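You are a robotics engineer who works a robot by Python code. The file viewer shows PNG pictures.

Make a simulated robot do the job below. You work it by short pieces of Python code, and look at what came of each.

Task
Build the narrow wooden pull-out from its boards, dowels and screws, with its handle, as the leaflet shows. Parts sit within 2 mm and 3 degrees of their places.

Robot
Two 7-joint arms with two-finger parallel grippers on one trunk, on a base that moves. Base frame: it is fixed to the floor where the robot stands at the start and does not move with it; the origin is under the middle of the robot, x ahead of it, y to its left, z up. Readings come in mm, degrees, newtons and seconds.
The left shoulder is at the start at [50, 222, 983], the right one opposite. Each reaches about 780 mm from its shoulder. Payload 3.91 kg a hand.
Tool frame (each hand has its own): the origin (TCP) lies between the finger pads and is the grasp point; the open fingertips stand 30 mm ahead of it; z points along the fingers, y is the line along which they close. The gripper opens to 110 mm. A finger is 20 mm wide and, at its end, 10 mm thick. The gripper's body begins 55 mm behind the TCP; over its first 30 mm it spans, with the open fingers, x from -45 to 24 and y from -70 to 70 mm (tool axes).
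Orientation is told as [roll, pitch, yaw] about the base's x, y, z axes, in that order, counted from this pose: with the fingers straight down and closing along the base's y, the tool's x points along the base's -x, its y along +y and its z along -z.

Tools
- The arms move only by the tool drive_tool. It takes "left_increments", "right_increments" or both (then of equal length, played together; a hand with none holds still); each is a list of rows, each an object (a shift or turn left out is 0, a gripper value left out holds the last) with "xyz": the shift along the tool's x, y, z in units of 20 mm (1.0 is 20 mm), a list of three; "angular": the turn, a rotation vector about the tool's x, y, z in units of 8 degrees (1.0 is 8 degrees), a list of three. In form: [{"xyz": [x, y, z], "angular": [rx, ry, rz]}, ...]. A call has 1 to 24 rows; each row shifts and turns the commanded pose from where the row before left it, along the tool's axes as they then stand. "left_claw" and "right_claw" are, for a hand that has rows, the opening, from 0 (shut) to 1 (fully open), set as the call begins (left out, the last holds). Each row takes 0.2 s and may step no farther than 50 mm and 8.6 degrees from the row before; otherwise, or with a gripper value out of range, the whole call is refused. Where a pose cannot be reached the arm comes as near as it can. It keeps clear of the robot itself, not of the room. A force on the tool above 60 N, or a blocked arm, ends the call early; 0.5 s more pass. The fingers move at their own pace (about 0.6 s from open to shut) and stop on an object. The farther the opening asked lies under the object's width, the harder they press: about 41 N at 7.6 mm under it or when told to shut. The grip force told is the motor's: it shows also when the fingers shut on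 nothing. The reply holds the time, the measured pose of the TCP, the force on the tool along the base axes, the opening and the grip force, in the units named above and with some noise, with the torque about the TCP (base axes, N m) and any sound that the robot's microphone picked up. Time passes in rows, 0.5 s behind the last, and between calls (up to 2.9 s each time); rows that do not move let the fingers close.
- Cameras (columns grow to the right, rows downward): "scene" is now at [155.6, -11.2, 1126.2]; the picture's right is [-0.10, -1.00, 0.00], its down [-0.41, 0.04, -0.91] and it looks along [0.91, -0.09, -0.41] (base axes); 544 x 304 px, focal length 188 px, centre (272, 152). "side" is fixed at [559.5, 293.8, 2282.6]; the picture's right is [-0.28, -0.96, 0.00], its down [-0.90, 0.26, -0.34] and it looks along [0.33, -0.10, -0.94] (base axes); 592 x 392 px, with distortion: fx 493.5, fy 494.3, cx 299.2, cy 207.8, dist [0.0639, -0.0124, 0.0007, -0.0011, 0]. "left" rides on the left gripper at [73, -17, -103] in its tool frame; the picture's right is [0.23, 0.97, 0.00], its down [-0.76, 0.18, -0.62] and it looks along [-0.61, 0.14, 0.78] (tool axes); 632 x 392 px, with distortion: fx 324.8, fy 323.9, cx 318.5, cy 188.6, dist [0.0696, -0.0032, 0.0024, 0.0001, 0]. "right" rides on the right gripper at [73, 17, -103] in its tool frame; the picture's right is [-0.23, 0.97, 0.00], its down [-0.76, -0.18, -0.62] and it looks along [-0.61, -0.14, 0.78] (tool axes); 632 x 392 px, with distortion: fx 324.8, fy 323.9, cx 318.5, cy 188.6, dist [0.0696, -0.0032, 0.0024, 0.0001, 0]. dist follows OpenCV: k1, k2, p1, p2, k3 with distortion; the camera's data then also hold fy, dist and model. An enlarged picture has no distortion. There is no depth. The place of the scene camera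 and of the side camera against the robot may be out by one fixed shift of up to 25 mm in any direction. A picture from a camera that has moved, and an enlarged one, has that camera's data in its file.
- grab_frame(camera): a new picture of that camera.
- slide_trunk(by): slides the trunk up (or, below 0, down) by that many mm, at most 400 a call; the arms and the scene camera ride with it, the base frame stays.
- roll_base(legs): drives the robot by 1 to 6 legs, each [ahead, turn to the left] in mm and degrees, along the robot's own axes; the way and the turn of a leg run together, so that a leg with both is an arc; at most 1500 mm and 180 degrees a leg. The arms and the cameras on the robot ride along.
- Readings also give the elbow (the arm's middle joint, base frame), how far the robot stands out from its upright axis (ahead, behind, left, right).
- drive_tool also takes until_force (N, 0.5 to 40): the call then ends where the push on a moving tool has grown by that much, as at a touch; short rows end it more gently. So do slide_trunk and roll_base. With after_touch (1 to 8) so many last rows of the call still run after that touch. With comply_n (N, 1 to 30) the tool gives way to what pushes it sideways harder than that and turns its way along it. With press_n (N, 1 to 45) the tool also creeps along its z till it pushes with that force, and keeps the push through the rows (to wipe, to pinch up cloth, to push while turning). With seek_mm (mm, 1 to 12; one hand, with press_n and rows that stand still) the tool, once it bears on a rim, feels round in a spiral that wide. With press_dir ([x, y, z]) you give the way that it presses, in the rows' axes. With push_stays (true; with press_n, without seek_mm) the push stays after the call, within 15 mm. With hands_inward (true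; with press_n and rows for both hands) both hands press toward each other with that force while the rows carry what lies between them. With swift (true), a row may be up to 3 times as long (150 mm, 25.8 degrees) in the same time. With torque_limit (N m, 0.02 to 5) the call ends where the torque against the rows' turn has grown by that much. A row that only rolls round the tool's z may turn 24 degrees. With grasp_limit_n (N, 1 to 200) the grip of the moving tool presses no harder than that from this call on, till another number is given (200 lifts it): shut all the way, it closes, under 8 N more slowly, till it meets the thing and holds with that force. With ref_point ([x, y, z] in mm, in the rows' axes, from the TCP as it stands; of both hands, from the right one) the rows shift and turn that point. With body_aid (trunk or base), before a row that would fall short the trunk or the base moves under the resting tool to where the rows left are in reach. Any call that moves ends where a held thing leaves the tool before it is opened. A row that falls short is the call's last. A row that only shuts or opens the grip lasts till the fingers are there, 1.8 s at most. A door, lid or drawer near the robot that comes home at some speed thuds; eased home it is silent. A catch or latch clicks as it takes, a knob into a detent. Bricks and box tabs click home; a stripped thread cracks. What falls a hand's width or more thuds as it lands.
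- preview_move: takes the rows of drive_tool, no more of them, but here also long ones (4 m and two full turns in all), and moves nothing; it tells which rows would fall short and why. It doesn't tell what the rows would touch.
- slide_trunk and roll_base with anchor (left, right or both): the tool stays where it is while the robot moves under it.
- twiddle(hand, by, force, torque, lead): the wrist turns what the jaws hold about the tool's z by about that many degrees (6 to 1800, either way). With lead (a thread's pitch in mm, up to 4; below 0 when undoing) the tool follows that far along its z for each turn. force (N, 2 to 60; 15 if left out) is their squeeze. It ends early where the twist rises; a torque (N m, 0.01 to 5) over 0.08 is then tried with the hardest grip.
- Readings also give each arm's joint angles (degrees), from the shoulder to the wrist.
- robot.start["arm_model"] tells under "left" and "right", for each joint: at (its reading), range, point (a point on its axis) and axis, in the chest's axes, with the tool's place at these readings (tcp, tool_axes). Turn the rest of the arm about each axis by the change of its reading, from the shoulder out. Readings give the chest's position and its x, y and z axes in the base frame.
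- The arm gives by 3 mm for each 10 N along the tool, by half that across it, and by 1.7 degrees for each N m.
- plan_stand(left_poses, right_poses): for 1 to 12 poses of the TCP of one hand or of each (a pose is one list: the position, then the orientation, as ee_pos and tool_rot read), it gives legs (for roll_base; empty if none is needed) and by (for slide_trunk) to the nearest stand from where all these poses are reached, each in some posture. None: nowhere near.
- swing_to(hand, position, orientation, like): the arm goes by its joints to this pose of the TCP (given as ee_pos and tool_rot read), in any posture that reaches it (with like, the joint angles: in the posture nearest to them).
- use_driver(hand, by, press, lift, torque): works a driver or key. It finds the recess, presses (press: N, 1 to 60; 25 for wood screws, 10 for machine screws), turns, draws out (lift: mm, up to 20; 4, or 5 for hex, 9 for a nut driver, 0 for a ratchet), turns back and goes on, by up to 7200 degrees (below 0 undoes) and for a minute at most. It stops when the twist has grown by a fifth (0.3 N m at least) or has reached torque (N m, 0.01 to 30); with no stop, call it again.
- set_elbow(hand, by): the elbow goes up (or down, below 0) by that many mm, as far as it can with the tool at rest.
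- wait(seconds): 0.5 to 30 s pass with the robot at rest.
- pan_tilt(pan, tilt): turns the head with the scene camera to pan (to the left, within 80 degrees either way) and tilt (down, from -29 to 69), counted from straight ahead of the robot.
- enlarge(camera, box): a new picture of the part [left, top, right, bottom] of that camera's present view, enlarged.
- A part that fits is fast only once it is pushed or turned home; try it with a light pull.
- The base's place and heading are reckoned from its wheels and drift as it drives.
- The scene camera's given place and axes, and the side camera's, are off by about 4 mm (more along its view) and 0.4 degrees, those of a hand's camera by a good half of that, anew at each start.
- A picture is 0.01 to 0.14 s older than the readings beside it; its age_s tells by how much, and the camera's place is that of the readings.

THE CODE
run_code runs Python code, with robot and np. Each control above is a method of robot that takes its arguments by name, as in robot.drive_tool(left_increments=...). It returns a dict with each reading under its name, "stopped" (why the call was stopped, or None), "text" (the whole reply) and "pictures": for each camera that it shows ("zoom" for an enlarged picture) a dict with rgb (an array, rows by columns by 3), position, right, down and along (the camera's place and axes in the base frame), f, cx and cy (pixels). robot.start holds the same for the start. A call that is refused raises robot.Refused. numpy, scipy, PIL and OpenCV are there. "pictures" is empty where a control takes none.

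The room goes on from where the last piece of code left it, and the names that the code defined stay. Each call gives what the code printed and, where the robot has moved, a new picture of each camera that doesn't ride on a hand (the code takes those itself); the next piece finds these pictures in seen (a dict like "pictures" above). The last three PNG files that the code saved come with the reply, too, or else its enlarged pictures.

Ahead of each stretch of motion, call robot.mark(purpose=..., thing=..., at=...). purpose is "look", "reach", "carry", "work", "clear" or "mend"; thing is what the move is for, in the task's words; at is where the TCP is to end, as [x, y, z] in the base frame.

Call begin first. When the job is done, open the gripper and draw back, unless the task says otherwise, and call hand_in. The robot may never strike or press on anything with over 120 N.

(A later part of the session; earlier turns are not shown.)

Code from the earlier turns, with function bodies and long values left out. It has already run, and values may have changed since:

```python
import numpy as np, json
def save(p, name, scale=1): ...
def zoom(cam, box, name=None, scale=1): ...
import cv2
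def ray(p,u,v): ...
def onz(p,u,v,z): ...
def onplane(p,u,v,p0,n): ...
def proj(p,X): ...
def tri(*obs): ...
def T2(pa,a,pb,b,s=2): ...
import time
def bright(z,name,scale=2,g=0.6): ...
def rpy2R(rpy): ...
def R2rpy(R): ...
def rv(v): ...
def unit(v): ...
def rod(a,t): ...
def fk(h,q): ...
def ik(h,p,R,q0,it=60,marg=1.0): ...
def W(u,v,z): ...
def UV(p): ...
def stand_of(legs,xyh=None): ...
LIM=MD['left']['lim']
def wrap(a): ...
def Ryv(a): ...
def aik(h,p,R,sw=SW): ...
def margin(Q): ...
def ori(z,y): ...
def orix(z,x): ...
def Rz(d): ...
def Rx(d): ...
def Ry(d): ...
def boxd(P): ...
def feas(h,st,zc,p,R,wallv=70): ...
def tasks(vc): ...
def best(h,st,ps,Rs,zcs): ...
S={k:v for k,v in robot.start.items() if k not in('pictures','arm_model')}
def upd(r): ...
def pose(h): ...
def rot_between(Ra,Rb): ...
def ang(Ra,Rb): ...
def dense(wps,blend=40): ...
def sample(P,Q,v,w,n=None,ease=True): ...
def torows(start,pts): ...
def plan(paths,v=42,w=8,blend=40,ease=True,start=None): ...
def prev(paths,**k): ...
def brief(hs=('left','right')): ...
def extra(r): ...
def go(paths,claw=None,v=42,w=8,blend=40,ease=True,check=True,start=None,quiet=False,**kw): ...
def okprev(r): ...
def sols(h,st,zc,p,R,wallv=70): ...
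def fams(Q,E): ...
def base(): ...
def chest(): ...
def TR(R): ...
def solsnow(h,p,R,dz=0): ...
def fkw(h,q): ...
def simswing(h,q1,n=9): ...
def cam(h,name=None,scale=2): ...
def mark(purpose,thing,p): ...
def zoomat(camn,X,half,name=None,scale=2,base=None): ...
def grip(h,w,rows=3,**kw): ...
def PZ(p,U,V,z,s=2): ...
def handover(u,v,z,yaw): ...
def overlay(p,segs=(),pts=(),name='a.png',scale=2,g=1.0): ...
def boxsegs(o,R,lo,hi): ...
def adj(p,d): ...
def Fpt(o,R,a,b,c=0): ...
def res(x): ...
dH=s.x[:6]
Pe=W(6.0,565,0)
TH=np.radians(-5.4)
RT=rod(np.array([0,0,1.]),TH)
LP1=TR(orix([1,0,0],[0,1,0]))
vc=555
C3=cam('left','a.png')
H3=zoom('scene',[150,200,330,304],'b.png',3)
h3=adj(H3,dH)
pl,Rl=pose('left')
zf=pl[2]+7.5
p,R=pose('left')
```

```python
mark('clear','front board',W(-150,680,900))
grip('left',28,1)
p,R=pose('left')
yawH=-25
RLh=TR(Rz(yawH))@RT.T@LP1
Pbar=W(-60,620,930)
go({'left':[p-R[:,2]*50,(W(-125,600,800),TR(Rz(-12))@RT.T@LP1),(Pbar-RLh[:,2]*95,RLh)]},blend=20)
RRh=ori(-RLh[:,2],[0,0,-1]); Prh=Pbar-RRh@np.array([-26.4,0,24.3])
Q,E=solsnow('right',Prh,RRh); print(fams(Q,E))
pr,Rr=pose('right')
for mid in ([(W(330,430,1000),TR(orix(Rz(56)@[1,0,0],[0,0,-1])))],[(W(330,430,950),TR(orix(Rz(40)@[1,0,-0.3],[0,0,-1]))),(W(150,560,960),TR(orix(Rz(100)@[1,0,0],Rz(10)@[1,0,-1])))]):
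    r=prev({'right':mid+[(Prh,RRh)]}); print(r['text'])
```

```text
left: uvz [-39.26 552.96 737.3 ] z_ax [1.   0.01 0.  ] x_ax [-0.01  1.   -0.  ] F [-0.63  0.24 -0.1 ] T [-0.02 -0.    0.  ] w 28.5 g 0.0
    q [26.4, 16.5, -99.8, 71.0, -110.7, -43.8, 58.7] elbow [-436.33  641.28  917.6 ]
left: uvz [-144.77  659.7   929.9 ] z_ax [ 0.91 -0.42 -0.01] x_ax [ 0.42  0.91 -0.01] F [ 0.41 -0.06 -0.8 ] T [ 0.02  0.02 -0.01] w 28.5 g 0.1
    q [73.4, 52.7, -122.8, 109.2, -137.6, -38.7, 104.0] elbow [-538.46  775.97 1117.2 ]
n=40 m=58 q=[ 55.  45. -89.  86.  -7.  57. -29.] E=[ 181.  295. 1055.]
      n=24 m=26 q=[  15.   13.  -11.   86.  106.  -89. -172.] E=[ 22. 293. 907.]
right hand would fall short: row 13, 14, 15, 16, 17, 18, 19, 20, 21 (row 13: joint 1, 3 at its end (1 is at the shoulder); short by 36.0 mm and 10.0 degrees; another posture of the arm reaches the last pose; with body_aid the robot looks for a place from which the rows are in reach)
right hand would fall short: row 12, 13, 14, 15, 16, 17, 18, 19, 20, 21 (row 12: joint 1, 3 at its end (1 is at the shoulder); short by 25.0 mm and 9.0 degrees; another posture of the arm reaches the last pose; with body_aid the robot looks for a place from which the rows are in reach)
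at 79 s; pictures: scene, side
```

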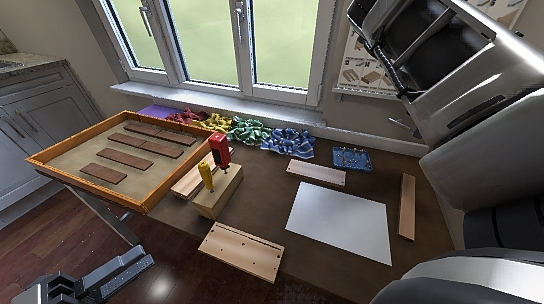

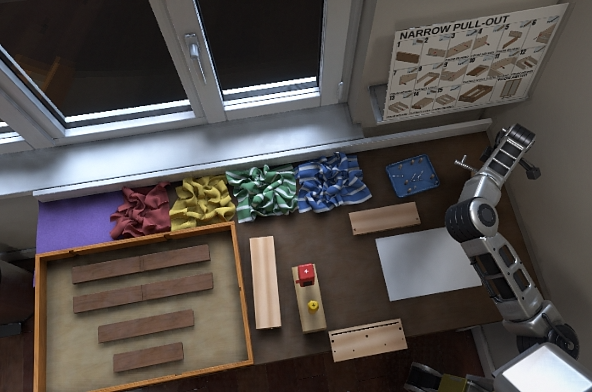

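```python
Q,E=solsnow('right',Prh,RRh); m=Q[:,5]>0; print(np.c_[Q[m],E[m]][::3].round())
i=np.argmin(np.abs(Q[m][:,2]+80)+np.abs(Q[m][:,1]-45)); q1=Q[m][i]; print(q1); simswing('right',q1,11); print(UV(Prh))
```

```text
[[  16.  -11.   16.   86. -101.  114.    9.  -69.  362.  906.]
 [  15.   -3.    7.   86.  -92.  106.   10.  -41.  335.  900.]
 [  14.    5.   -2.   86.  -83.   97.   10.  -11.  312.  900.]
 [  15.   13.  -11.   86.  -74.   89.    8.   22.  293.  907.]
 [  17.   21.  -21.   86.  -66.   81.    6.   56.  279.  921.]
 [  21.   28.  -31.   86.  -56.   74.    1.   88.  271.  940.]
 [  27.   35.  -43.   86.  -46.   68.   -4.  118.  268.  964.]
 [  35.   40.  -57.   86.  -34.   63.  -11.  144.  271.  992.]
 [  44.   43.  -72.   86.  -21.   59.  -20.  166.  281. 1023.]
 [  55.   45.  -89.   86.   -7.   57.  -29.  181.  295. 1055.]
 [  67.   44. -105.   86.    7.   57.  -39.  191.  315. 1087.]
 [  76.   40. -121.   86.   21.   59.  -49.  193.  339. 1117.]
 [  85.   36. -135.   86.   34.   62.  -57.  189.  365. 1145.]
 [  91.   29. -147.   86.   45.   68.  -64.  177.  394. 1168.]]
[ 51.64  44.42 -82.98  85.81 -11.93  57.13 -25.88]
0.0 tcp [ 377.  165. 1003.] z [-0. -0. -1.] wrist [ 377.  165. 1193.] elbow [ 179.  361. 1269.]
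0.1 tcp [ 351.   44. 1093.] z [-0.05 -0.44 -0.89] wrist [ 360.  128. 1263.] elbow [ 186.  358. 1249.]
0.2 tcp [ 313.  -15. 1224.] z [-0.14 -0.78 -0.6 ] wrist [ 339.  134. 1339.] elbow [ 191.  356. 1229.]
0.3 tcp [ 269.    1. 1366.] z [-0.26 -0.95 -0.2 ] wrist [ 319.  181. 1404.] elbow [ 194.  354. 1209.]
0.4 tcp [ 228.   91. 1484.] z [-0.38 -0.9   0.23] wrist [ 301.  261. 1441.] elbow [ 196.  352. 1188.]
0.5 tcp [ 190.  235. 1548.] z [-0.49 -0.66  0.57] wrist [ 284.  361. 1440.] elbow [ 197.  349. 1165.]
0.6 tcp [ 155.  402. 1537.] z [-0.59 -0.31  0.75] wrist [ 267.  461. 1395.] elbow [ 196.  344. 1141.]
0.7 tcp [ 118.  555. 1449.] z [-0.67  0.06  0.74] wrist [ 246.  545. 1309.] elbow [ 194.  337. 1116.]
0.8 tcp [  76.  659. 1297.] z [-0.76  0.34  0.56] wrist [ 220.  594. 1191.] elbow [ 189.  325. 1090.]
0.9 tcp [  27.  688. 1112.] z [-0.83  0.47  0.28] wrist [ 186.  598. 1058.] elbow [ 184.  310. 1066.]
1.0 tcp [-27. 634. 930.] z [-0.91  0.42 -0.  ] wrist [145. 553. 930.] elbow [ 177.  290. 1044.]
[-26.82 633.66 930.  ]
at 79 s; pictures: none, as the robot has not moved
```

```python
mark('carry','handle (to the left hand, posts up)',Prh)
Rm=TR(ori(Rz(45)@[1,0,0],[0,0,-1]))
go({'right':[(W(330,440,960),Rm)]})
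Q,E=solsnow('right',*pose('right')); m=np.sign(Q[:,5])==np.sign(S['right_joint angles'][5]); print(np.c_[Q[m],E[m]][::3].round())
print(prev({'right':[(W(190,600,1000),TR(ori(Rz(100)@[1,0,0],[0,0,-1]))),(Prh,RRh)]})['text'])
```

```text
right: uvz [329.49 439.16 960.1 ] z_ax [0.71 0.71 0.  ] x_ax [ 0.71 -0.71  0.01] F [ 0.3   0.03 -0.9 ] T [-0.02  0.01 -0.03] w 10.7 g 41.2
    q [96.4, 11.1, 146.5, 111.6, -3.7, -106.6, 120.8] elbow [ 134.62  451.97 1200.6 ]
[[  96.   10.  146.  112.   -3. -106.  122.  133.  454. 1199.]
 [  90.    3.  140.  112.    7. -106.  132.  105.  481. 1170.]
 [  83.   -4.  133.  112.   16. -104.  142.   74.  498. 1137.]
 [  76.  -11.  125.  112.   24. -101.  152.   44.  506. 1101.]
 [  67.  -15.  116.  112.   32.  -96.  161.   14.  504. 1063.]
 [  57.  -19.  106.  112.   39.  -90.  169.  -14.  492. 1025.]
 [  23.  -18.   71.  112.   57.  -65. -168.  -78.  391.  922.]
 [  14.  -14.   61.  112.   60.  -56. -162.  -85.  347.  903.]
 [   6.   -9.   53.  112.   63.  -48. -156.  -85.  301.  891.]
 [  -2.   -2.   45.  112.   65.  -38. -150.  -79.  253.  887.]
 [  -8.    5.   38.  112.   65.  -29. -142.  -67.  206.  890.]
 [ -14.   13.   32.  112.   62.  -20. -131.  -50.  163.  902.]
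 [ -19.   21.   27.  112.   48.  -12. -110.  -27.  125.  920.]
 [ -23.   30.   22.  112.   -2.   -8.  -53.   -1.   93.  945.]
 [ -27.   40.   17.  112.  -49.  -12.    1.   29.   70.  976.]
 [ -31.   49.   12.  112.  -62.  -21.   21.   59.   55. 1010.]
 [ -34.   59.    8.  112.  -65.  -30.   32.   90.   51. 1047.]
 [ -35.   68.    2.  112.  -65.  -39.   39.  119.   56. 1085.]
 [ -34.   78.   -6.  112.  -63.  -48.   46.  146.   71. 1122.]
 [   1.   87.  -48.  112.  -60.  -57.   52.  170.   95. 1157.]
 [ -62.  102.    6.  112.  -55.  -68.   60.  193.  140. 1197.]
 [ -61.  111.   -2.  112.  -50.  -76.   67.  204.  180. 1220.]
 [ -63.  121.   -7.  112.  -45.  -84.   73.  209.  225. 1237.]
 [ -65.  131.  -12.  112.  -39.  -90.   81.  207.  272. 1246.]]
right hand would fall short: row 10, 11, 12, 13 (row 10: joint 3, 6 at its end (1 is at the shoulder); short by 34.0 mm and 8.0 degrees; another posture of the arm reaches the last pose; with body_aid the robot looks for a place from which the rows are in reach)
at 85 s; pictures: scene, side
```

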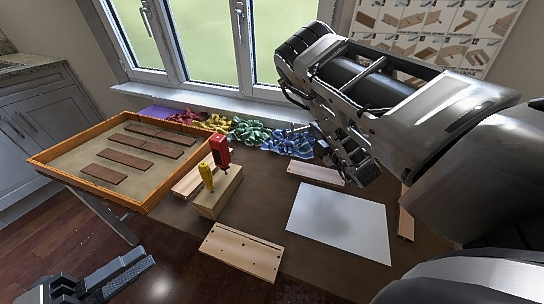

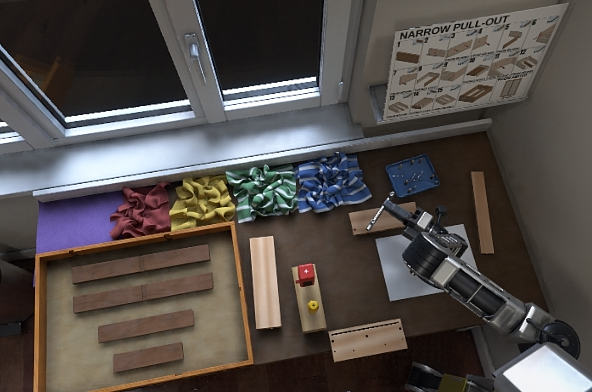

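```python
Pm=W(90,510,980); Rm=TR(ori(Rz(125)@[1,0,0],[0,0,-1]))
Q,E=solsnow('right',Pm,Rm); print(fams(Q,E))
m=Q[:,5]>0; i=np.argmin(np.abs(Q[m][:,2]+60)+np.abs(Q[m][:,1]-45)); q1=Q[m][i]; print(q1,E[m][i])
try:
    r=upd(robot.swing_to(hand='right',position=[float(x) for x in Pm],orientation=[float(x) for x in R2rpy(Rm)],like=[float(x) for x in q1])); extra(r); print(r['stopped']); brief()
except robot.Refused as e: print('refused',e)
```

```text
n=34 m=33 q=[ -9.  20.  21. 111. -69.  81.  18.] E=[ -8. 166. 909.]
      n=12 m=4 q=[-62. 124.   0. 111.  57.  68. -81.] E=[ 208.  240. 1245.]
      n=22 m=33 q=[  -9.   20.   21.  111.  111.  -81. -162.] E=[ -8. 166. 909.]
      n=12 m=4 q=[ -62.  124.    0.  111. -123.  -68.   99.] E=[ 208.  240. 1245.]
[ 21.77  82.04 -59.2  111.09  12.05  46.14 -45.42] [ 175.68  111.69 1134.67]
refused it found no way there; nothing moved
at 85 s; pictures: scene, side
```

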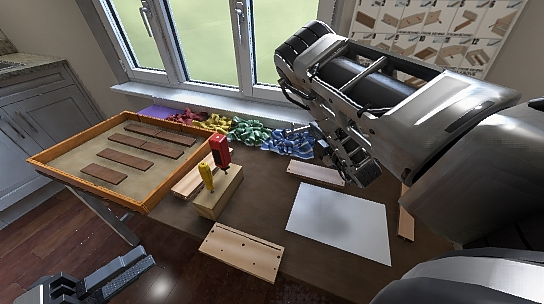

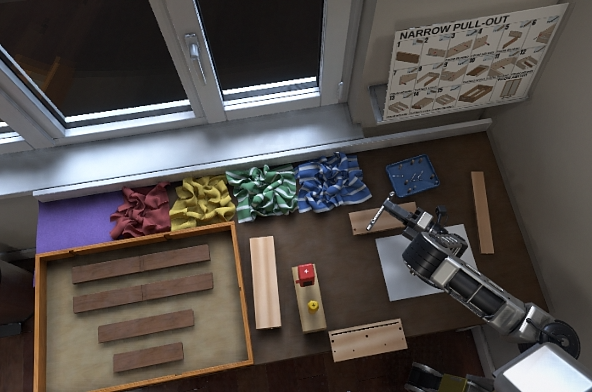

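```python
qa=np.array(S['right_joint angles']); ql=np.array(S['left_joint angles'])
for pitch in (0,25,40):
  for roll in (0,-45,-90,45,90):
    RLx=TR(Rz(-35)@Ry(-pitch))@RT.T@LP1@Rz(roll); Pb=W(-50,600,950)
    RRx=ori(-RLx[:,2],-RLx[:,1]); Px=Pb-RRx@np.array([-26.4,0,24.3])
    Q,E=solsnow('right',Px,RRx); m=(Q[:,5]<0)&(Q[:,2]<-30)&(Q[:,4]>0)
    a=Q[m][np.argmax(margin(Q[m]))] if m.any() else None
    Q,E=solsnow('left',Pb-RLx[:,2]*22,RLx); i=np.argmin(np.abs(Q-ql).sum(1)) if len(Q) else None
    print(pitch,roll,None if a is None else (a.round(),margin(a).round()),'L',None if i is None else Q[i].round())
```

```text
0 0 (array([ 31.,  51., -58.,  99., 154., -48., 165.]), np.float64(7.0)) L [  79.   35. -124.  103. -133.  -38.  107.]
0 -45 (array([  13.,   40.,  -33.,   98.,  132.,  -58., -138.]), np.float64(32.0)) L [  79.   35. -124.  103. -133.  -38.  152.]
0 -90 (array([  9.,  40., -32., 101., 131., -58., -94.]), np.float64(33.0)) L [  75.   37. -119.  103. -138.  -35. -159.]
0 45 (array([ 15.,  42., -32., 104., 131., -56., 139.]), np.float64(33.0)) L [  75.   37. -119.  103. -138.  -35.   66.]
0 90 (array([ 13.,  46., -33., 109., 133., -53.,  93.]), np.float64(31.0)) L [  75.   37. -119.  103. -138.  -35.   21.]
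25 0 (array([  22.,   41.,  -30.,  111.,   99.,  -64., -146.]), np.float64(26.0)) L [  61.   28. -116.   85. -136.  -65.  105.]
25 -45 (array([  20.,   44.,  -32.,  111.,  102.,  -61., -105.]), np.float64(33.0)) L [  64.   27. -120.   85. -132.  -67.  148.]
25 -90 (array([ 17.,  48., -33., 114., 103., -58., -62.]), np.float64(30.0)) L [  61.   28. -116.   85. -136.  -65. -165.]
25 45 (array([ 74.,  59., -97., 115., 139., -30., 149.]), np.float64(23.0)) L [  61.   28. -116.   85. -136.  -65.   60.]
25 90 (array([ 23.,  45., -33., 120.,  99., -60., 131.]), np.float64(24.0)) L [  61.   28. -116.   85. -136.  -65.   15.]
40 0 (array([  28.,   37.,  -31.,  116.,   84.,  -77., -131.]), np.float64(28.0)) L [  56.   18. -118.   72. -131.  -85.  103.]
40 -45 (array([ 26.,  41., -32., 116.,  86., -74., -89.]), np.float64(28.0)) L [  58.   17. -122.   72. -127.  -86.  146.]
40 -90 (array([ 24.,  45., -34., 120.,  87., -70., -44.]), np.float64(24.0)) L [  52.   20. -110.   72. -138.  -81. -164.]
40 45 (array([ 112.,   45., -134.,  118.,  151.,  -20.,  152.]), np.float64(13.0)) L [  52.   20. -110.   72. -138.  -81.   61.]
40 90 (array([ 29.,  37., -33., 123.,  82., -77., 147.]), np.float64(21.0)) L [  52.   20. -110.   72. -138.  -81.   16.]
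at 85 s; pictures: none, as the robot has not moved
```

```python
from scipy.optimize import minimize
RLx=TR(Rz(-35))@RT.T@LP1@Rz(60); Pb=W(-50,600,950)
RRx=ori(-RLx[:,2],-RLx[:,1]); Px=Pb-RRx@np.array([-26.4,0,24.3])
Q,E=solsnow('right',Px,RRx); m=(Q[:,5]<0)&(Q[:,2]<-45)&(Q[:,4]>0); qb=Q[m][np.argmax(margin(Q[m]))]; print(qb)
o_,C_=chest(); pl,Rl=pose('left')
def viol(q):
    x,R,P=fkw('right',q); pts=[P[3],(P[3]+P[5])/2,P[5],(P[5]+x)/2,x+R[:,2]*25,x+R@[-95,0,24],x+R@[85,17,-103]]; v=0
    for X in pts:
        u=UV(X); c=C_.T@(X-o_)
        v+=max(0,850-u[2])+max(0,130-u[1])+max(0,u[0]-(500 if u[1]<520 else 580))+max(0,70-boxd(c)[0])
        v+=max(0,110-np.hypot(np.hypot(max(0,abs(u[0]-155)-45),u[1]-708),max(0,u[2]-950)))
        v+=max(0,200-np.linalg.norm(c-[60,0,160]))
    return v,x
def segcost(q0,q1,n=10):
    X=[];V=0
    for t in np.linspace(0,1,n):
        v,x=viol(q0+(q1-q0)*t); V+=v; X.append(x)
    X=np.array(X); d=X[-1]-X[0]; t=np.clip((X-X[0])@d/(d@d+1e-9),0,1); dev=np.linalg.norm(X-X[0]-np.outer(t,d),axis=1).max()
    sink=min(X[0,2],X[-1,2])-X[:,2].min()
    return np.linalg.norm(np.diff(X,axis=0),axis=1).sum(),V,dev,sink
def cost(z):
    c=0; qs=[qa,z,qb]
    for q0,q1 in zip(qs[:-1],qs[1:]):
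        L,V,dev,sink=segcost(q0,q1); c+=L+5*V+20*max(0,dev-150)+20*max(0,sink-30)+1.0*np.abs(q1-q0).max()
    return c+50*np.maximum(0,10-np.minimum(z-LIM[:,0],LIM[:,1]-z)).sum()
rng=np.random.default_rng(0); R_=[]
t0=time.time()
for k in range(8):
    z0=(qa+qb)/2+rng.normal(0,25,7); z0[3]=rng.uniform(20,100)
    s=minimize(cost,z0,method='Powell',options=dict(maxfev=700,xtol=0.05,ftol=1e-3)); R_.append((s.fun,s.x)); print(round(s.fun),s.x.round(),np.round(segcost(qa,s.x)),np.round(segcost(s.x,qb)))
print(time.time()-t0)
```

```text
[ 25.45  51.92 -49.52 105.75 147.72 -47.47 112.16]
1130 [  53.   -9.   64.   82.   54. -105.  162.] [416.   0. 126.   0.] [518.   0. 140.   0.]
1287 [  82.   -9.   81.   83.   23. -105.  162.] [377.   0.  86.   0.] [714.   0. 150.   0.]
1241 [ -5.  11.  61.  90. 133. -83. 101.] [452.   0. 150.  10.] [541.   0. 149.   0.]
1154 [  12.   23.   63.   71.  100. -105.  162.] [397.   0. 150.   0.] [540.   0. 147.   0.]
1264 [  3.  22.  50.  69. 146. -91. 149.] [482.   0. 150.   0.] [532.   0. 136.   0.]
1220 [   6.   31.   55.   59.  122. -102.  156.] [447.   0. 150.   0.] [543.   0. 133.   0.]
1110 [  48.  -10.   68.   78.   68. -105.  162.] [396.   0. 120.   0.] [517.   0. 150.   0.]
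1127 [  45.   -3.   71.   59.   91. -105.  162.] [383.   0. 135.   0.] [529.   0. 150.   0.]
25.83740782737732
at 85 s; pictures: none, as the robot has not moved
```

```python
qv=np.array([40,2,66,72,85,-103,160.]); print(np.round(segcost(qa,qv)),np.round(segcost(qv,qb)))
def swingq(h,q):
    x,R,_=fkw(h,q)
    r=upd(robot.swing_to(hand=h,position=[float(a) for a in x],orientation=[float(a) for a in R2rpy(R)],like=[float(a) for a in q])); extra(r)
    if r['stopped']: print('STOPPED',r['stopped'])
    brief([h]); return r
simswing('right',qv,5)
try: swingq('right',qv); print(S['t'])
except robot.Refused as e: print('refused',e)
```

```text
[386.   0. 145.   0.] [524.   2. 155.   0.]
0.0 tcp [329. 439. 960.] z [0.71 0.71 0.  ] wrist [195. 304. 960.] elbow [ 136.  452. 1201.]
0.25 tcp [ 401.  371. 1008.] z [0.75 0.64 0.17] wrist [258. 250. 976.] elbow [ 129.  453. 1134.]
0.5 tcp [ 419.  391. 1069.] z [0.56 0.75 0.35] wrist [ 313.  248. 1003.] elbow [ 112.  444. 1071.]
0.75 tcp [ 385.  468. 1087.] z [0.2  0.88 0.43] wrist [ 346.  300. 1005.] elbow [  86.  425. 1013.]
1.0 tcp [ 309.  543. 1048.] z [-0.16  0.86  0.48] wrist [339. 380. 957.] elbow [ 51. 397. 963.]
refused it found no way there; nothing moved
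at 85 s; pictures: scene, side
```

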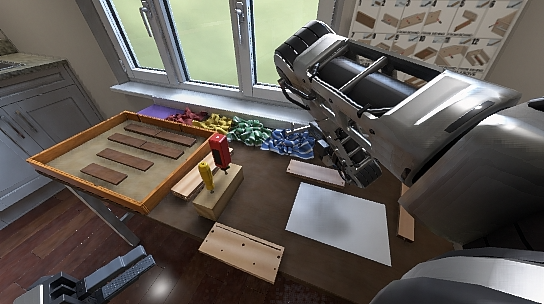

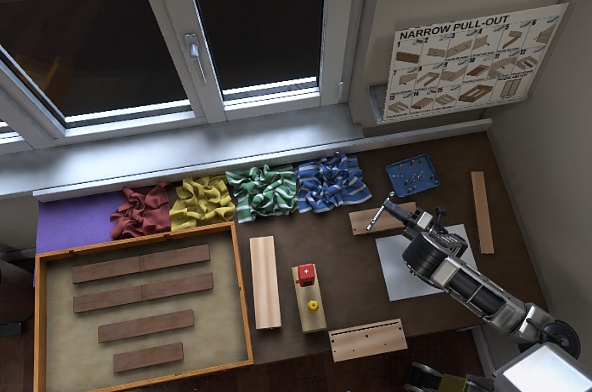

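```python
cands=[np.array([30,15,55,70,105,-85,140.]),np.array([45,8,70,60,85,-80,135.]),(qa+qv)/2]
for q in cands:
    print(q,np.round(segcost(qa,q)),np.round(segcost(q,qb)))
for q in cands:
    L,V,dev,sink=segcost(qa,q)
    if V>0: continue
    try: swingq('right',q); print('done',q,S['t']); break
    except robot.Refused as e: print('refused',e)
```

```text
[ 30.  15.  55.  70. 105. -85. 140.] [476.   0. 190.   0.] [544.  28. 143.   0.]
[ 45.   8.  70.  60.  85. -80. 135.] [391.   0. 152.   0.] [655.  43. 179.   0.]
[  68.2     6.55  106.25   91.8    40.65 -104.8   140.4 ] [185.   0.  46.   0.] [925.   0. 292.   0.]
refused it found no way there; nothing moved
refused it found no way there; nothing moved
right: uvz [ 419.29  390.29 1068.7 ] z_ax [0.56 0.75 0.34] x_ax [ 0.57 -0.65  0.5 ] F [ 0.57 -0.75 -1.  ] T [-0.08 -0.03  0.01] w 10.7 g 41.2
    q [102.6, 26.9, 135.9, 92.1, -13.0, -114.6, 100.2] elbow [ 178.9   380.93 1223.9 ]
done [  68.2     6.55  106.25   91.8    40.65 -104.8   140.4 ] 85.8
at 86 s; pictures: scene, side
```

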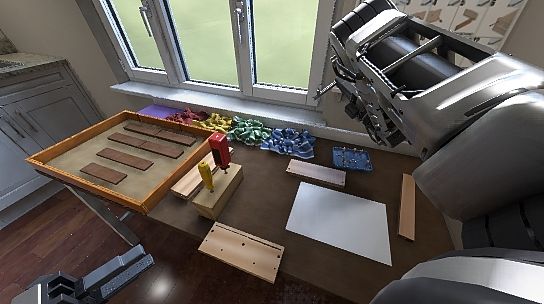

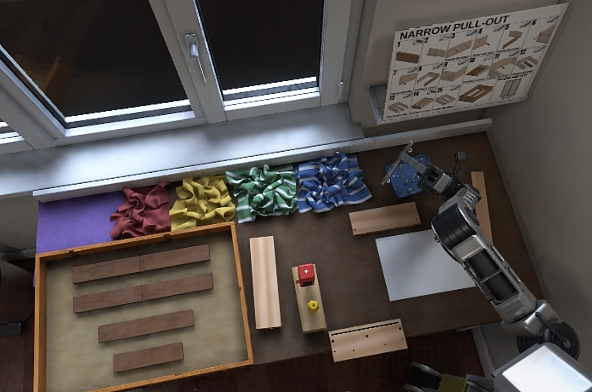

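```python
p,R=pose('right')
Q,E=solsnow('right',p,R); m=Q[:,5]<0; print(np.c_[Q[m],E[m]][::3].round())
```

```text
[[ 116.   41.  146.   92.  -37. -107.   82.  199.  302. 1263.]
 [ 110.   34.  142.   92.  -27. -111.   90.  193.  340. 1249.]
 [ 104.   28.  137.   92.  -15. -114.   99.  184.  375. 1228.]
 [  82.   12.  119.   92.   22. -113.  127.  143.  440. 1134.]
 [  74.    9.  112.   92.   33. -109.  135.  126.  446. 1097.]
 [  66.    6.  104.   92.   43. -104.  143.  109.  444. 1059.]
 [  58.    5.   96.   92.   52.  -97.  149.   92.  432. 1023.]
 [  49.    4.   89.   92.   61.  -90.  154.   77.  413.  990.]
 [  41.    5.   81.   92.   69.  -82.  157.   64.  387.  961.]
 [  33.    7.   73.   92.   76.  -73.  160.   53.  355.  938.]
 [  24.   10.   66.   92.   84.  -65.  162.   45.  318.  921.]
 [  17.   14.   59.   92.   92.  -56.  162.   41.  278.  912.]
 [   9.   19.   53.   92.  101.  -47.  161.   40.  237.  910.]
 [   2.   24.   47.   92.  111.  -39.  157.   42.  196.  917.]
 [  -4.   30.   41.   92.  126.  -31.  150.   48.  158.  931.]
 [ -11.   37.   36.   92.  146.  -25.  137.   57.  123.  952.]
 [ -23.   51.   28.   92. -157.  -23.   93.   83.   72. 1011.]
 [ -30.   59.   25.   92. -134.  -28.   76.   99.   58. 1046.]
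 [ -38.   67.   24.   92. -117.  -35.   66.  116.   52. 1083.]
 [ -48.   74.   25.   92. -105.  -43.   61.  133.   54. 1121.]
 [ -55.  129.  -28.   92.  -50.  -98.   73.  202.  248. 1270.]
 [ -61.  136.  -32.   92.  -41. -105.   79.  200.  289. 1266.]
 [ 169.  143. -144.   92.  146.  -25.  137.   57.  123.  952.]
 [ 110.   98. -141.   92.  -96.  -52.   59.  149.   65. 1157.]
 [  33.   95.  -74.   92.  -87.  -61.   59.  164.   85. 1190.]
 [ -18.  101.  -31.   92.  -80.  -69.   60.  178.  111. 1219.]
 [ -34.  108.  -24.   92.  -72.  -78.   62.  188.  143. 1242.]
 [ -43.  116.  -24.   92.  -64.  -86.   65.  196.  180. 1259.]
 [ -51.  124.  -26.   92.  -56.  -94.   70.  201.  220. 1268.]]
at 86 s; pictures: none, as the robot has not moved
```

```python
Rn=TR(ori([0.55,0.82,-0.15],[0,0,-1]))
print('roll now rel.',rot_between(Rn,R))
best_=None
for roll in (-60,-30,0,30):
    Q,E=solsnow('right',W(395,400,990),Rn@Rz(roll)); m=(Q[:,5]<0)&(Q[:,2]>40)&(Q[:,1]<60); print(roll,m.sum(),Q[m].min(0).round(),Q[m].max(0).round())
```

```text
roll now rel. [ 27.18  10.71 -31.54]
-60 55 [ -12.    1.   41.  100.  -60. -108.   43.] [131.  49. 147. 100.  83. -39. 165.]
-30 45 [ -12.    1.   41.  100.  -60. -108. -171.] [131.  49. 147. 100.  83. -39. 171.]
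0 49 [ -12.    1.   41.  100.  -60. -108. -170.] [131.  49. 147. 100.  83. -39. 170.]
30 50 [ -12.    1.   41.  100.  -60. -107. -170.] [131.  49. 147. 100.  83. -39. 171.]
at 86 s; pictures: none, as the robot has not moved
```

```python
go({'right':[(W(395,400,990),Rn@Rz(-70))]})
r=upd(robot.set_elbow(hand='right',by=-380)); extra(r); print(r['stopped'],S['t']); brief(['right'])
print(prev({'right':[(Px,RRx)]})['text'])
print(prev({'right':[(W(230,560,1000),TR(ori(Rz(95)@[1,0,0],[0,0,-1]))@Rz(-70)),(Px,RRx)]})['text'])
```

```text
right: uvz [395.07 401.06 990.1 ] z_ax [ 0.55  0.82 -0.14] x_ax [ 0.36 -0.08  0.93] F [-0.82  0.12 -0.1 ] T [-0.03 -0.   -0.02] w 10.7 g 40.8
    q [88.8, 12.0, 121.4, 99.5, -13.0, -106.2, 74.9] elbow [ 142.14  442.54 1165.4 ]
  >> right hand out of reach, approached as far as the arm can: row 1
None 90.0
right: uvz [396.   400.74 990.6 ] z_ax [ 0.55  0.82 -0.14] x_ax [ 0.36 -0.07  0.93] F [ 1.27  0.42 -1.4 ] T [-0.05  0.01  0.  ] w 10.7 g 41.0
    q [20.3, 8.8, 63.7, 99.4, 57.9, -76.5, 138.7] elbow [ 30.8  304.85 911.2 ]
every row is in reach
every row is in reach
at 90 s; pictures: scene, side
```

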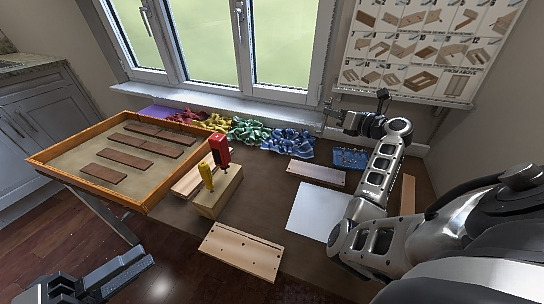

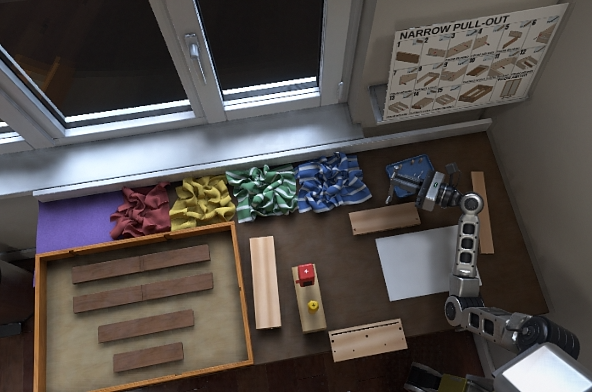

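```python
go({'right':[(Px,RRx)],'left':[(Pb-RLx[:,2]*75,RLx)]},claw={'left':30})
L2=cam('left','a.png'); R2=cam('right','b.png')
```

```text
right: uvz [-22.69 598.72 974.4 ] z_ax [-0.82  0.58 -0.  ] x_ax [0.28 0.41 0.87] F [ 0.42  0.84 -1.  ] T [ 0.02 -0.01 -0.01] w 10.7 g 41.1
    q [5.3, 0.0, 8.6, 106.5, 91.9, -97.4, 141.8] elbow [-53.13 287.37 887.7 ]
left: uvz [-113.98  645.34  951.  ] z_ax [ 0.82 -0.58  0.  ] x_ax [0.29 0.41 0.87] F [-0.33  0.27  0.  ] T [ 0.01 -0.03 -0.01] w 29.6 g 0.0
    q [75.5, 46.2, -118.7, 104.7, -149.9, -40.2, 59.5] elbow [-503.92  784.56 1118.8 ]
at 93 s; pictures: scene, side, a.png, b.png
```

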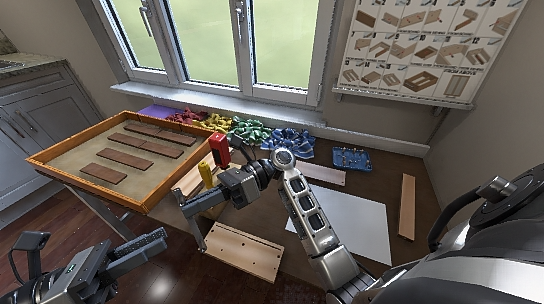

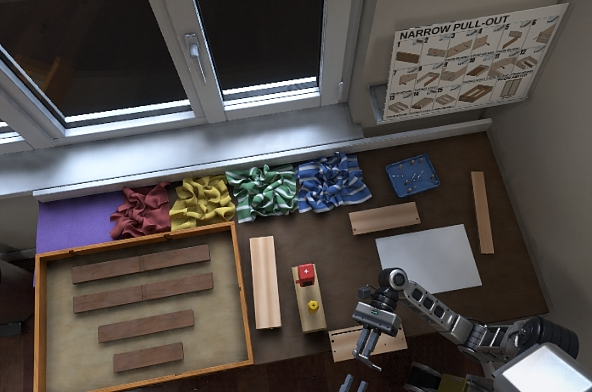

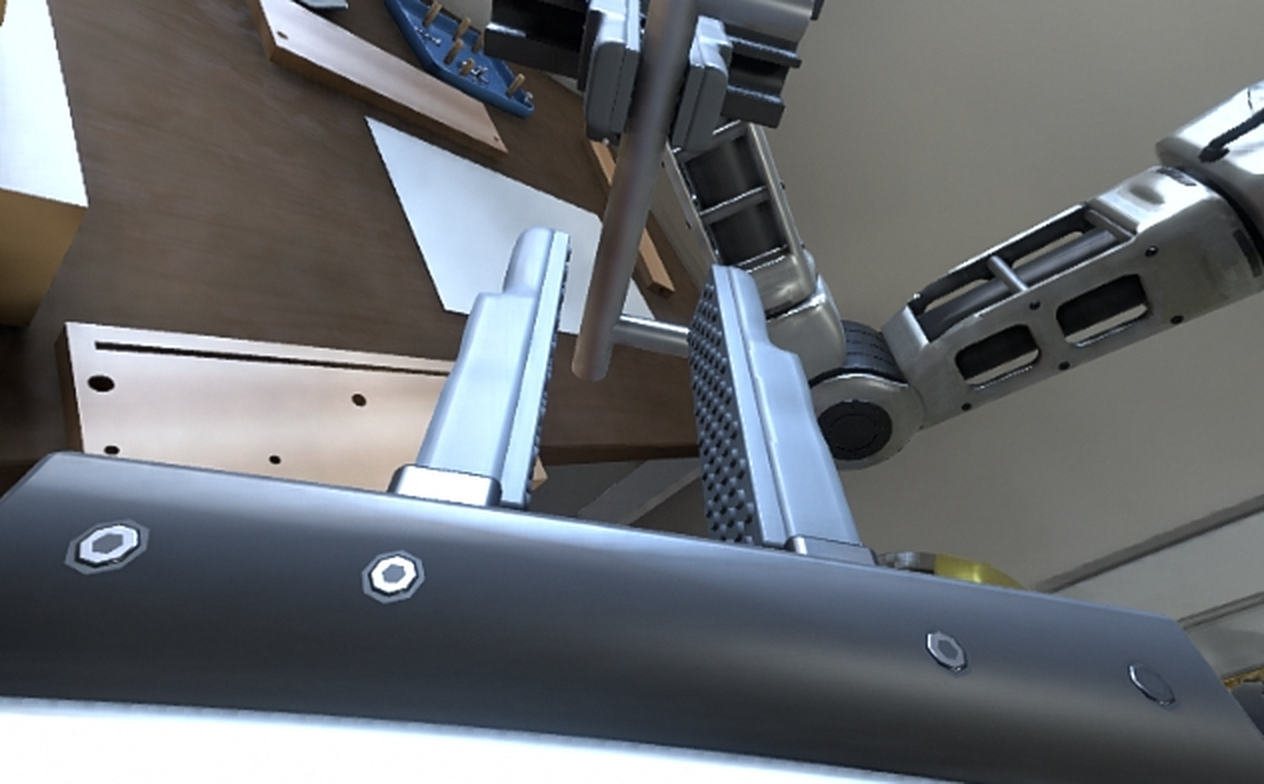

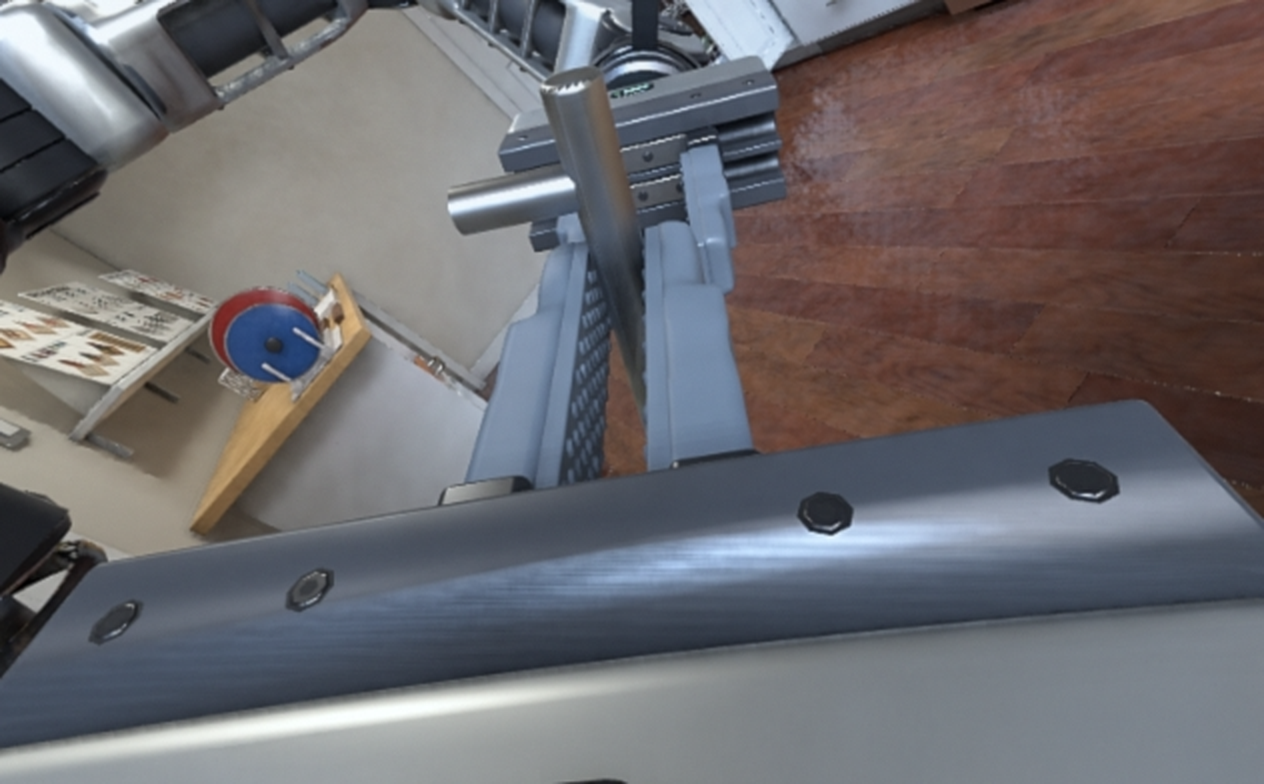

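```python
def hsegs(c,ex,ey):
    ez=np.cross(ex,ey); s=[(c-68*ex,c+68*ex)]
    for a in (-48,48): s.append((c+a*ex,c+a*ex+30.5*ey))
    return s
pr,Rr=pose('right'); cH=pr+Rr@[-26.4,0,24.3]; ey=Rr@unit([0,-1,0.033])
overlay(L2,hsegs(cH,Rr[:,0],ey),name='a.png'); overlay(R2,hsegs(cH,Rr[:,0],ey),name='b.png')
Hh=zoom('scene',[150,170,270,260],'c.png',2); overlay(adj(Hh,dH),hsegs(cH,Rr[:,0],ey),name='c.png')
```

```text
at 93 s; pictures: a.png, b.png, c.png
```

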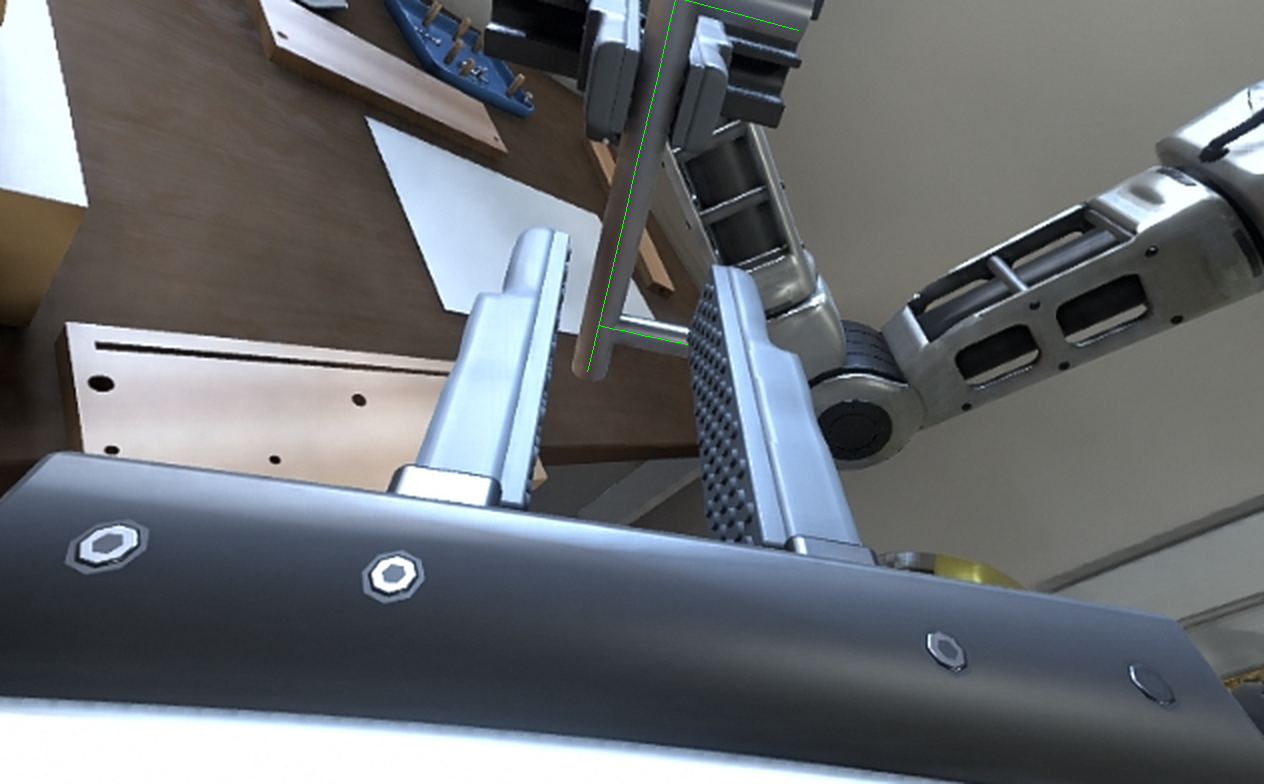

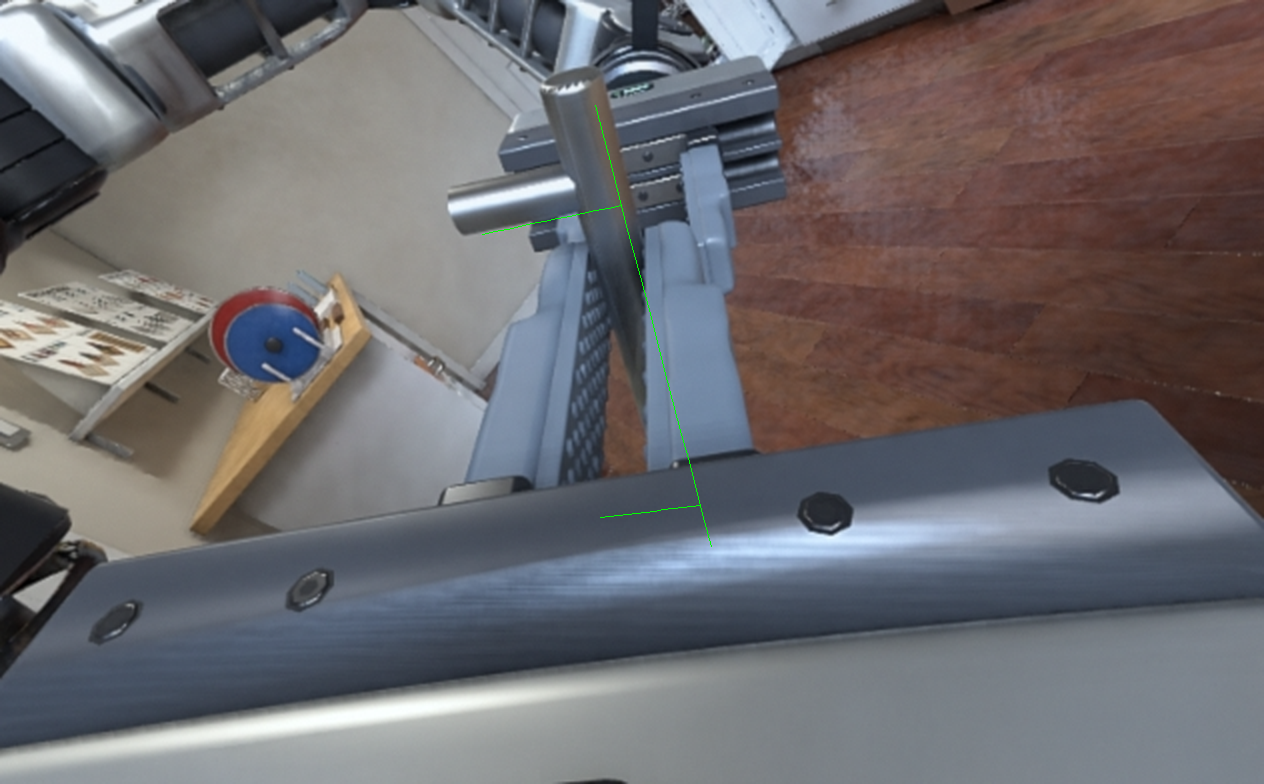

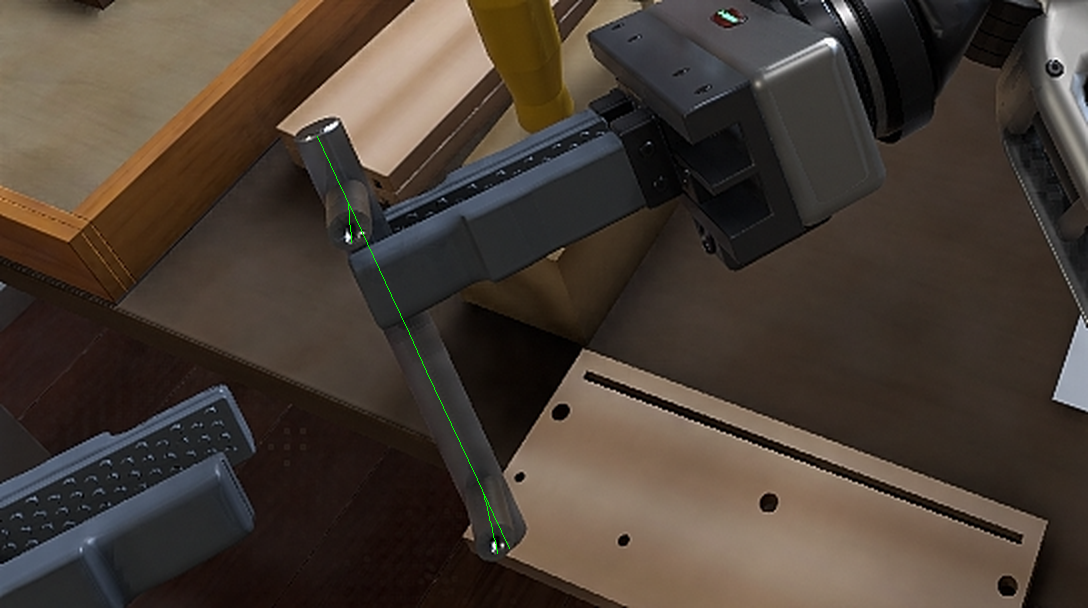

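```python
RLg=ori(np.cross(Rr[:,0],ey),ey); print(RT.T@RLg[:,2],ang(RLg,RLx))
mark('reach','handle',cH-RLg[:,2]*22)
go({'left':[(cH-RLg[:,2]*22,RLg)]},v=18)
p,R=pose('left'); print('bar in left',R.T@(cH-p))
Hh=zoom('scene',[150,170,270,260],'c.png',2)
```

```text
[ 0.8  -0.6   0.02] 2.144592979931281
left: uvz [-66.39 612.57 950.4 ] z_ax [ 0.8  -0.6   0.03] x_ax [0.28 0.41 0.87] F [-0.13  0.29  0.5 ] T [-0.01 -0.01  0.03] w 29.6 g 0.0
    q [72.1, 37.2, -114.5, 101.7, -146.2, -36.2, 56.9] elbow [-458.6   786.53 1098.  ]
bar in left [ 1.01 -0.81 19.5 ]
at 95 s; pictures: scene, side, c.png
```

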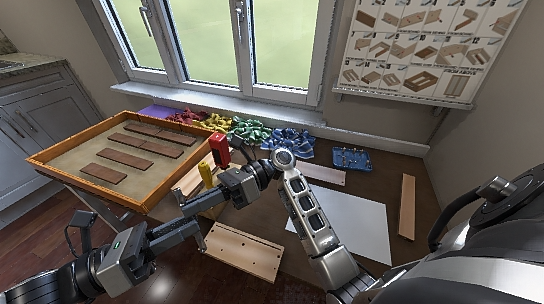

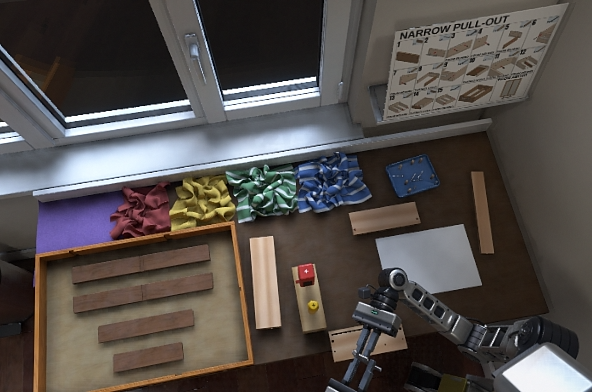

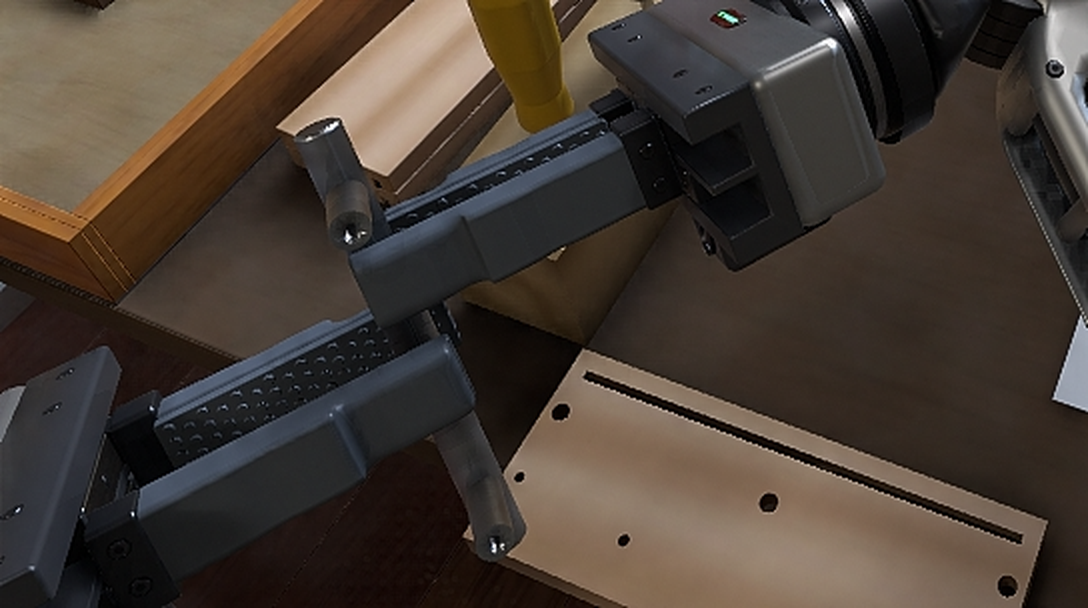

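```python
def nudge(h,p1,R1=None,n=2,**kw):
    p,R=pose(h); R1=R if R1 is None else R1; w=rot_between(R,R1)
    pts=[(p+(p1-p)*t,R@rv(w*t)) for t in np.arange(1,n+1)/n]
    r=upd(robot.drive_tool(**{h+'_increments':torows((p,R),pts)},**kw)); extra(r)
    if r['stopped']: print('STOPPED',r['stopped'])
    p,R=pose(h); print(h,'err',RT.T@(p-p1),'ang',RT.T@R1@rot_between(R1,R),'F',RT.T@np.array(S[h+'_ft_force'])); return r
nudge('left',cH-RLg[:,2]*22.3,RLg)
p,R=pose('left'); print('bar in left',R.T@(cH-p))
grip('left',0,1); brief(['right'])
p,R=pose('left'); pr,Rr=pose('right'); cH=pr+Rr@[-26.4,0,24.3]; ey=Rr@unit([0,-1,0.033]); print('bar in left',R.T@(cH-p),R.T@Rr[:,0],R.T@ey)
HinL=(R.T@(cH-p),R.T@Rr[:,0],R.T@ey)
```

```text
left err [-1.63 -0.38  0.98] ang [-0.22  0.21  0.18] F [ 0.91 -0.11  0.6 ]
bar in left [-0.25 -1.54 23.36]
left: uvz [-69.54 615.08 952.2 ] z_ax [ 0.8  -0.59  0.01] x_ax [0.28 0.41 0.87] F [ 0.84  0.68 -0.7 ] T [-0.01 -0.01  0.01] w 11.0 g 41.0
    q [73.0, 37.8, -115.2, 102.0, -146.4, -36.0, 57.6] elbow [-457.79  789.62 1102.9 ]
right: uvz [-22.69 598.72 974.  ] z_ax [-0.82  0.58 -0.  ] x_ax [0.28 0.41 0.87] F [-0.5  -0.05 -0.7 ] T [ 0.03 -0.04  0.02] w 10.7 g 41.4
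    q [5.3, 0.0, 8.6, 106.4, 91.9, -97.4, 141.8] elbow [-55.47 285.65 887.1 ]
bar in left [-0.81 -1.55 23.47] [ 1. -0. -0.] [ 0.    1.   -0.01]
at 96 s; pictures: scene, side
```

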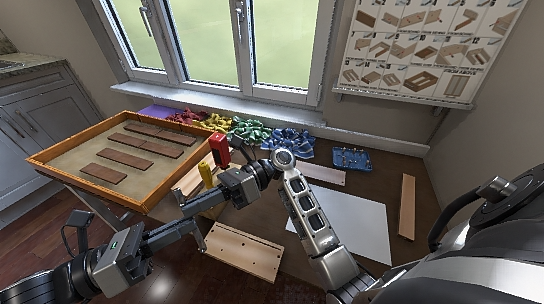

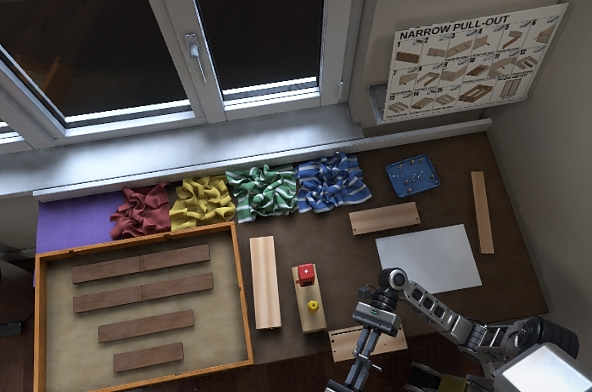

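```python
Hh2=zoom('scene',[150,170,270,260],'c.png',2)
def shift(a,b,box,srch=12):
    g=lambda p: cv2.cvtColor(p['rgb'],cv2.COLOR_RGB2GRAY).astype(np.float32)
    A=cv2.resize(g(a),None,fx=4,fy=4,interpolation=cv2.INTER_CUBIC); B=cv2.resize(g(b),None,fx=4,fy=4,interpolation=cv2.INTER_CUBIC)
    x0,y0,x1,y1=[int(4*t) for t in box]; s=4*srch; X0=max(0,x0-s); Y0=max(0,y0-s)
    m=cv2.matchTemplate(B[Y0:y1+s,X0:x1+s],A[y0:y1,x0:x1],cv2.TM_CCOEFF_NORMED); _,mx,_,l=cv2.minMaxLoc(m)
    return np.array([l[0]+X0-x0,l[1]+Y0-y0])/4,mx
print('left body',shift(Hh,Hh2,(12,172,60,215)),'right body',shift(Hh,Hh2,(300,20,400,100)),'board',shift(Hh,Hh2,(370,230,480,280)),'post',shift(Hh,Hh2,(235,255,262,282)))
h=adj(Hh2,dH); p,R=pose('left'); X=p+R@[24,20,-60]
for nm,d in {'cmd':[-1.5,2.9,0.8],'read':[-3.15,2.5,1.8]}.items(): print(nm,proj(h,X)-proj(h,X-RT@d))
print(Hh['position'],Hh2['position'],Hh['along'],Hh2['along'])
```

```text
left body (array([-9.  ,  0.75]), 0.8968715667724609) right body (array([0., 0.]), 0.9924464225769043) board (array([0., 0.]), 0.9968124032020569) post (array([0., 0.]), 0.9839202761650085)
cmd [-8.36  0.05]
read [-11.87   2.76]
[ 446.5  -64.7 1294.9] [ 446.5  -64.6 1294.9] [ 0.74  0.2  -0.64] [ 0.74  0.2  -0.64]
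at 96 s; pictures: c.png
```

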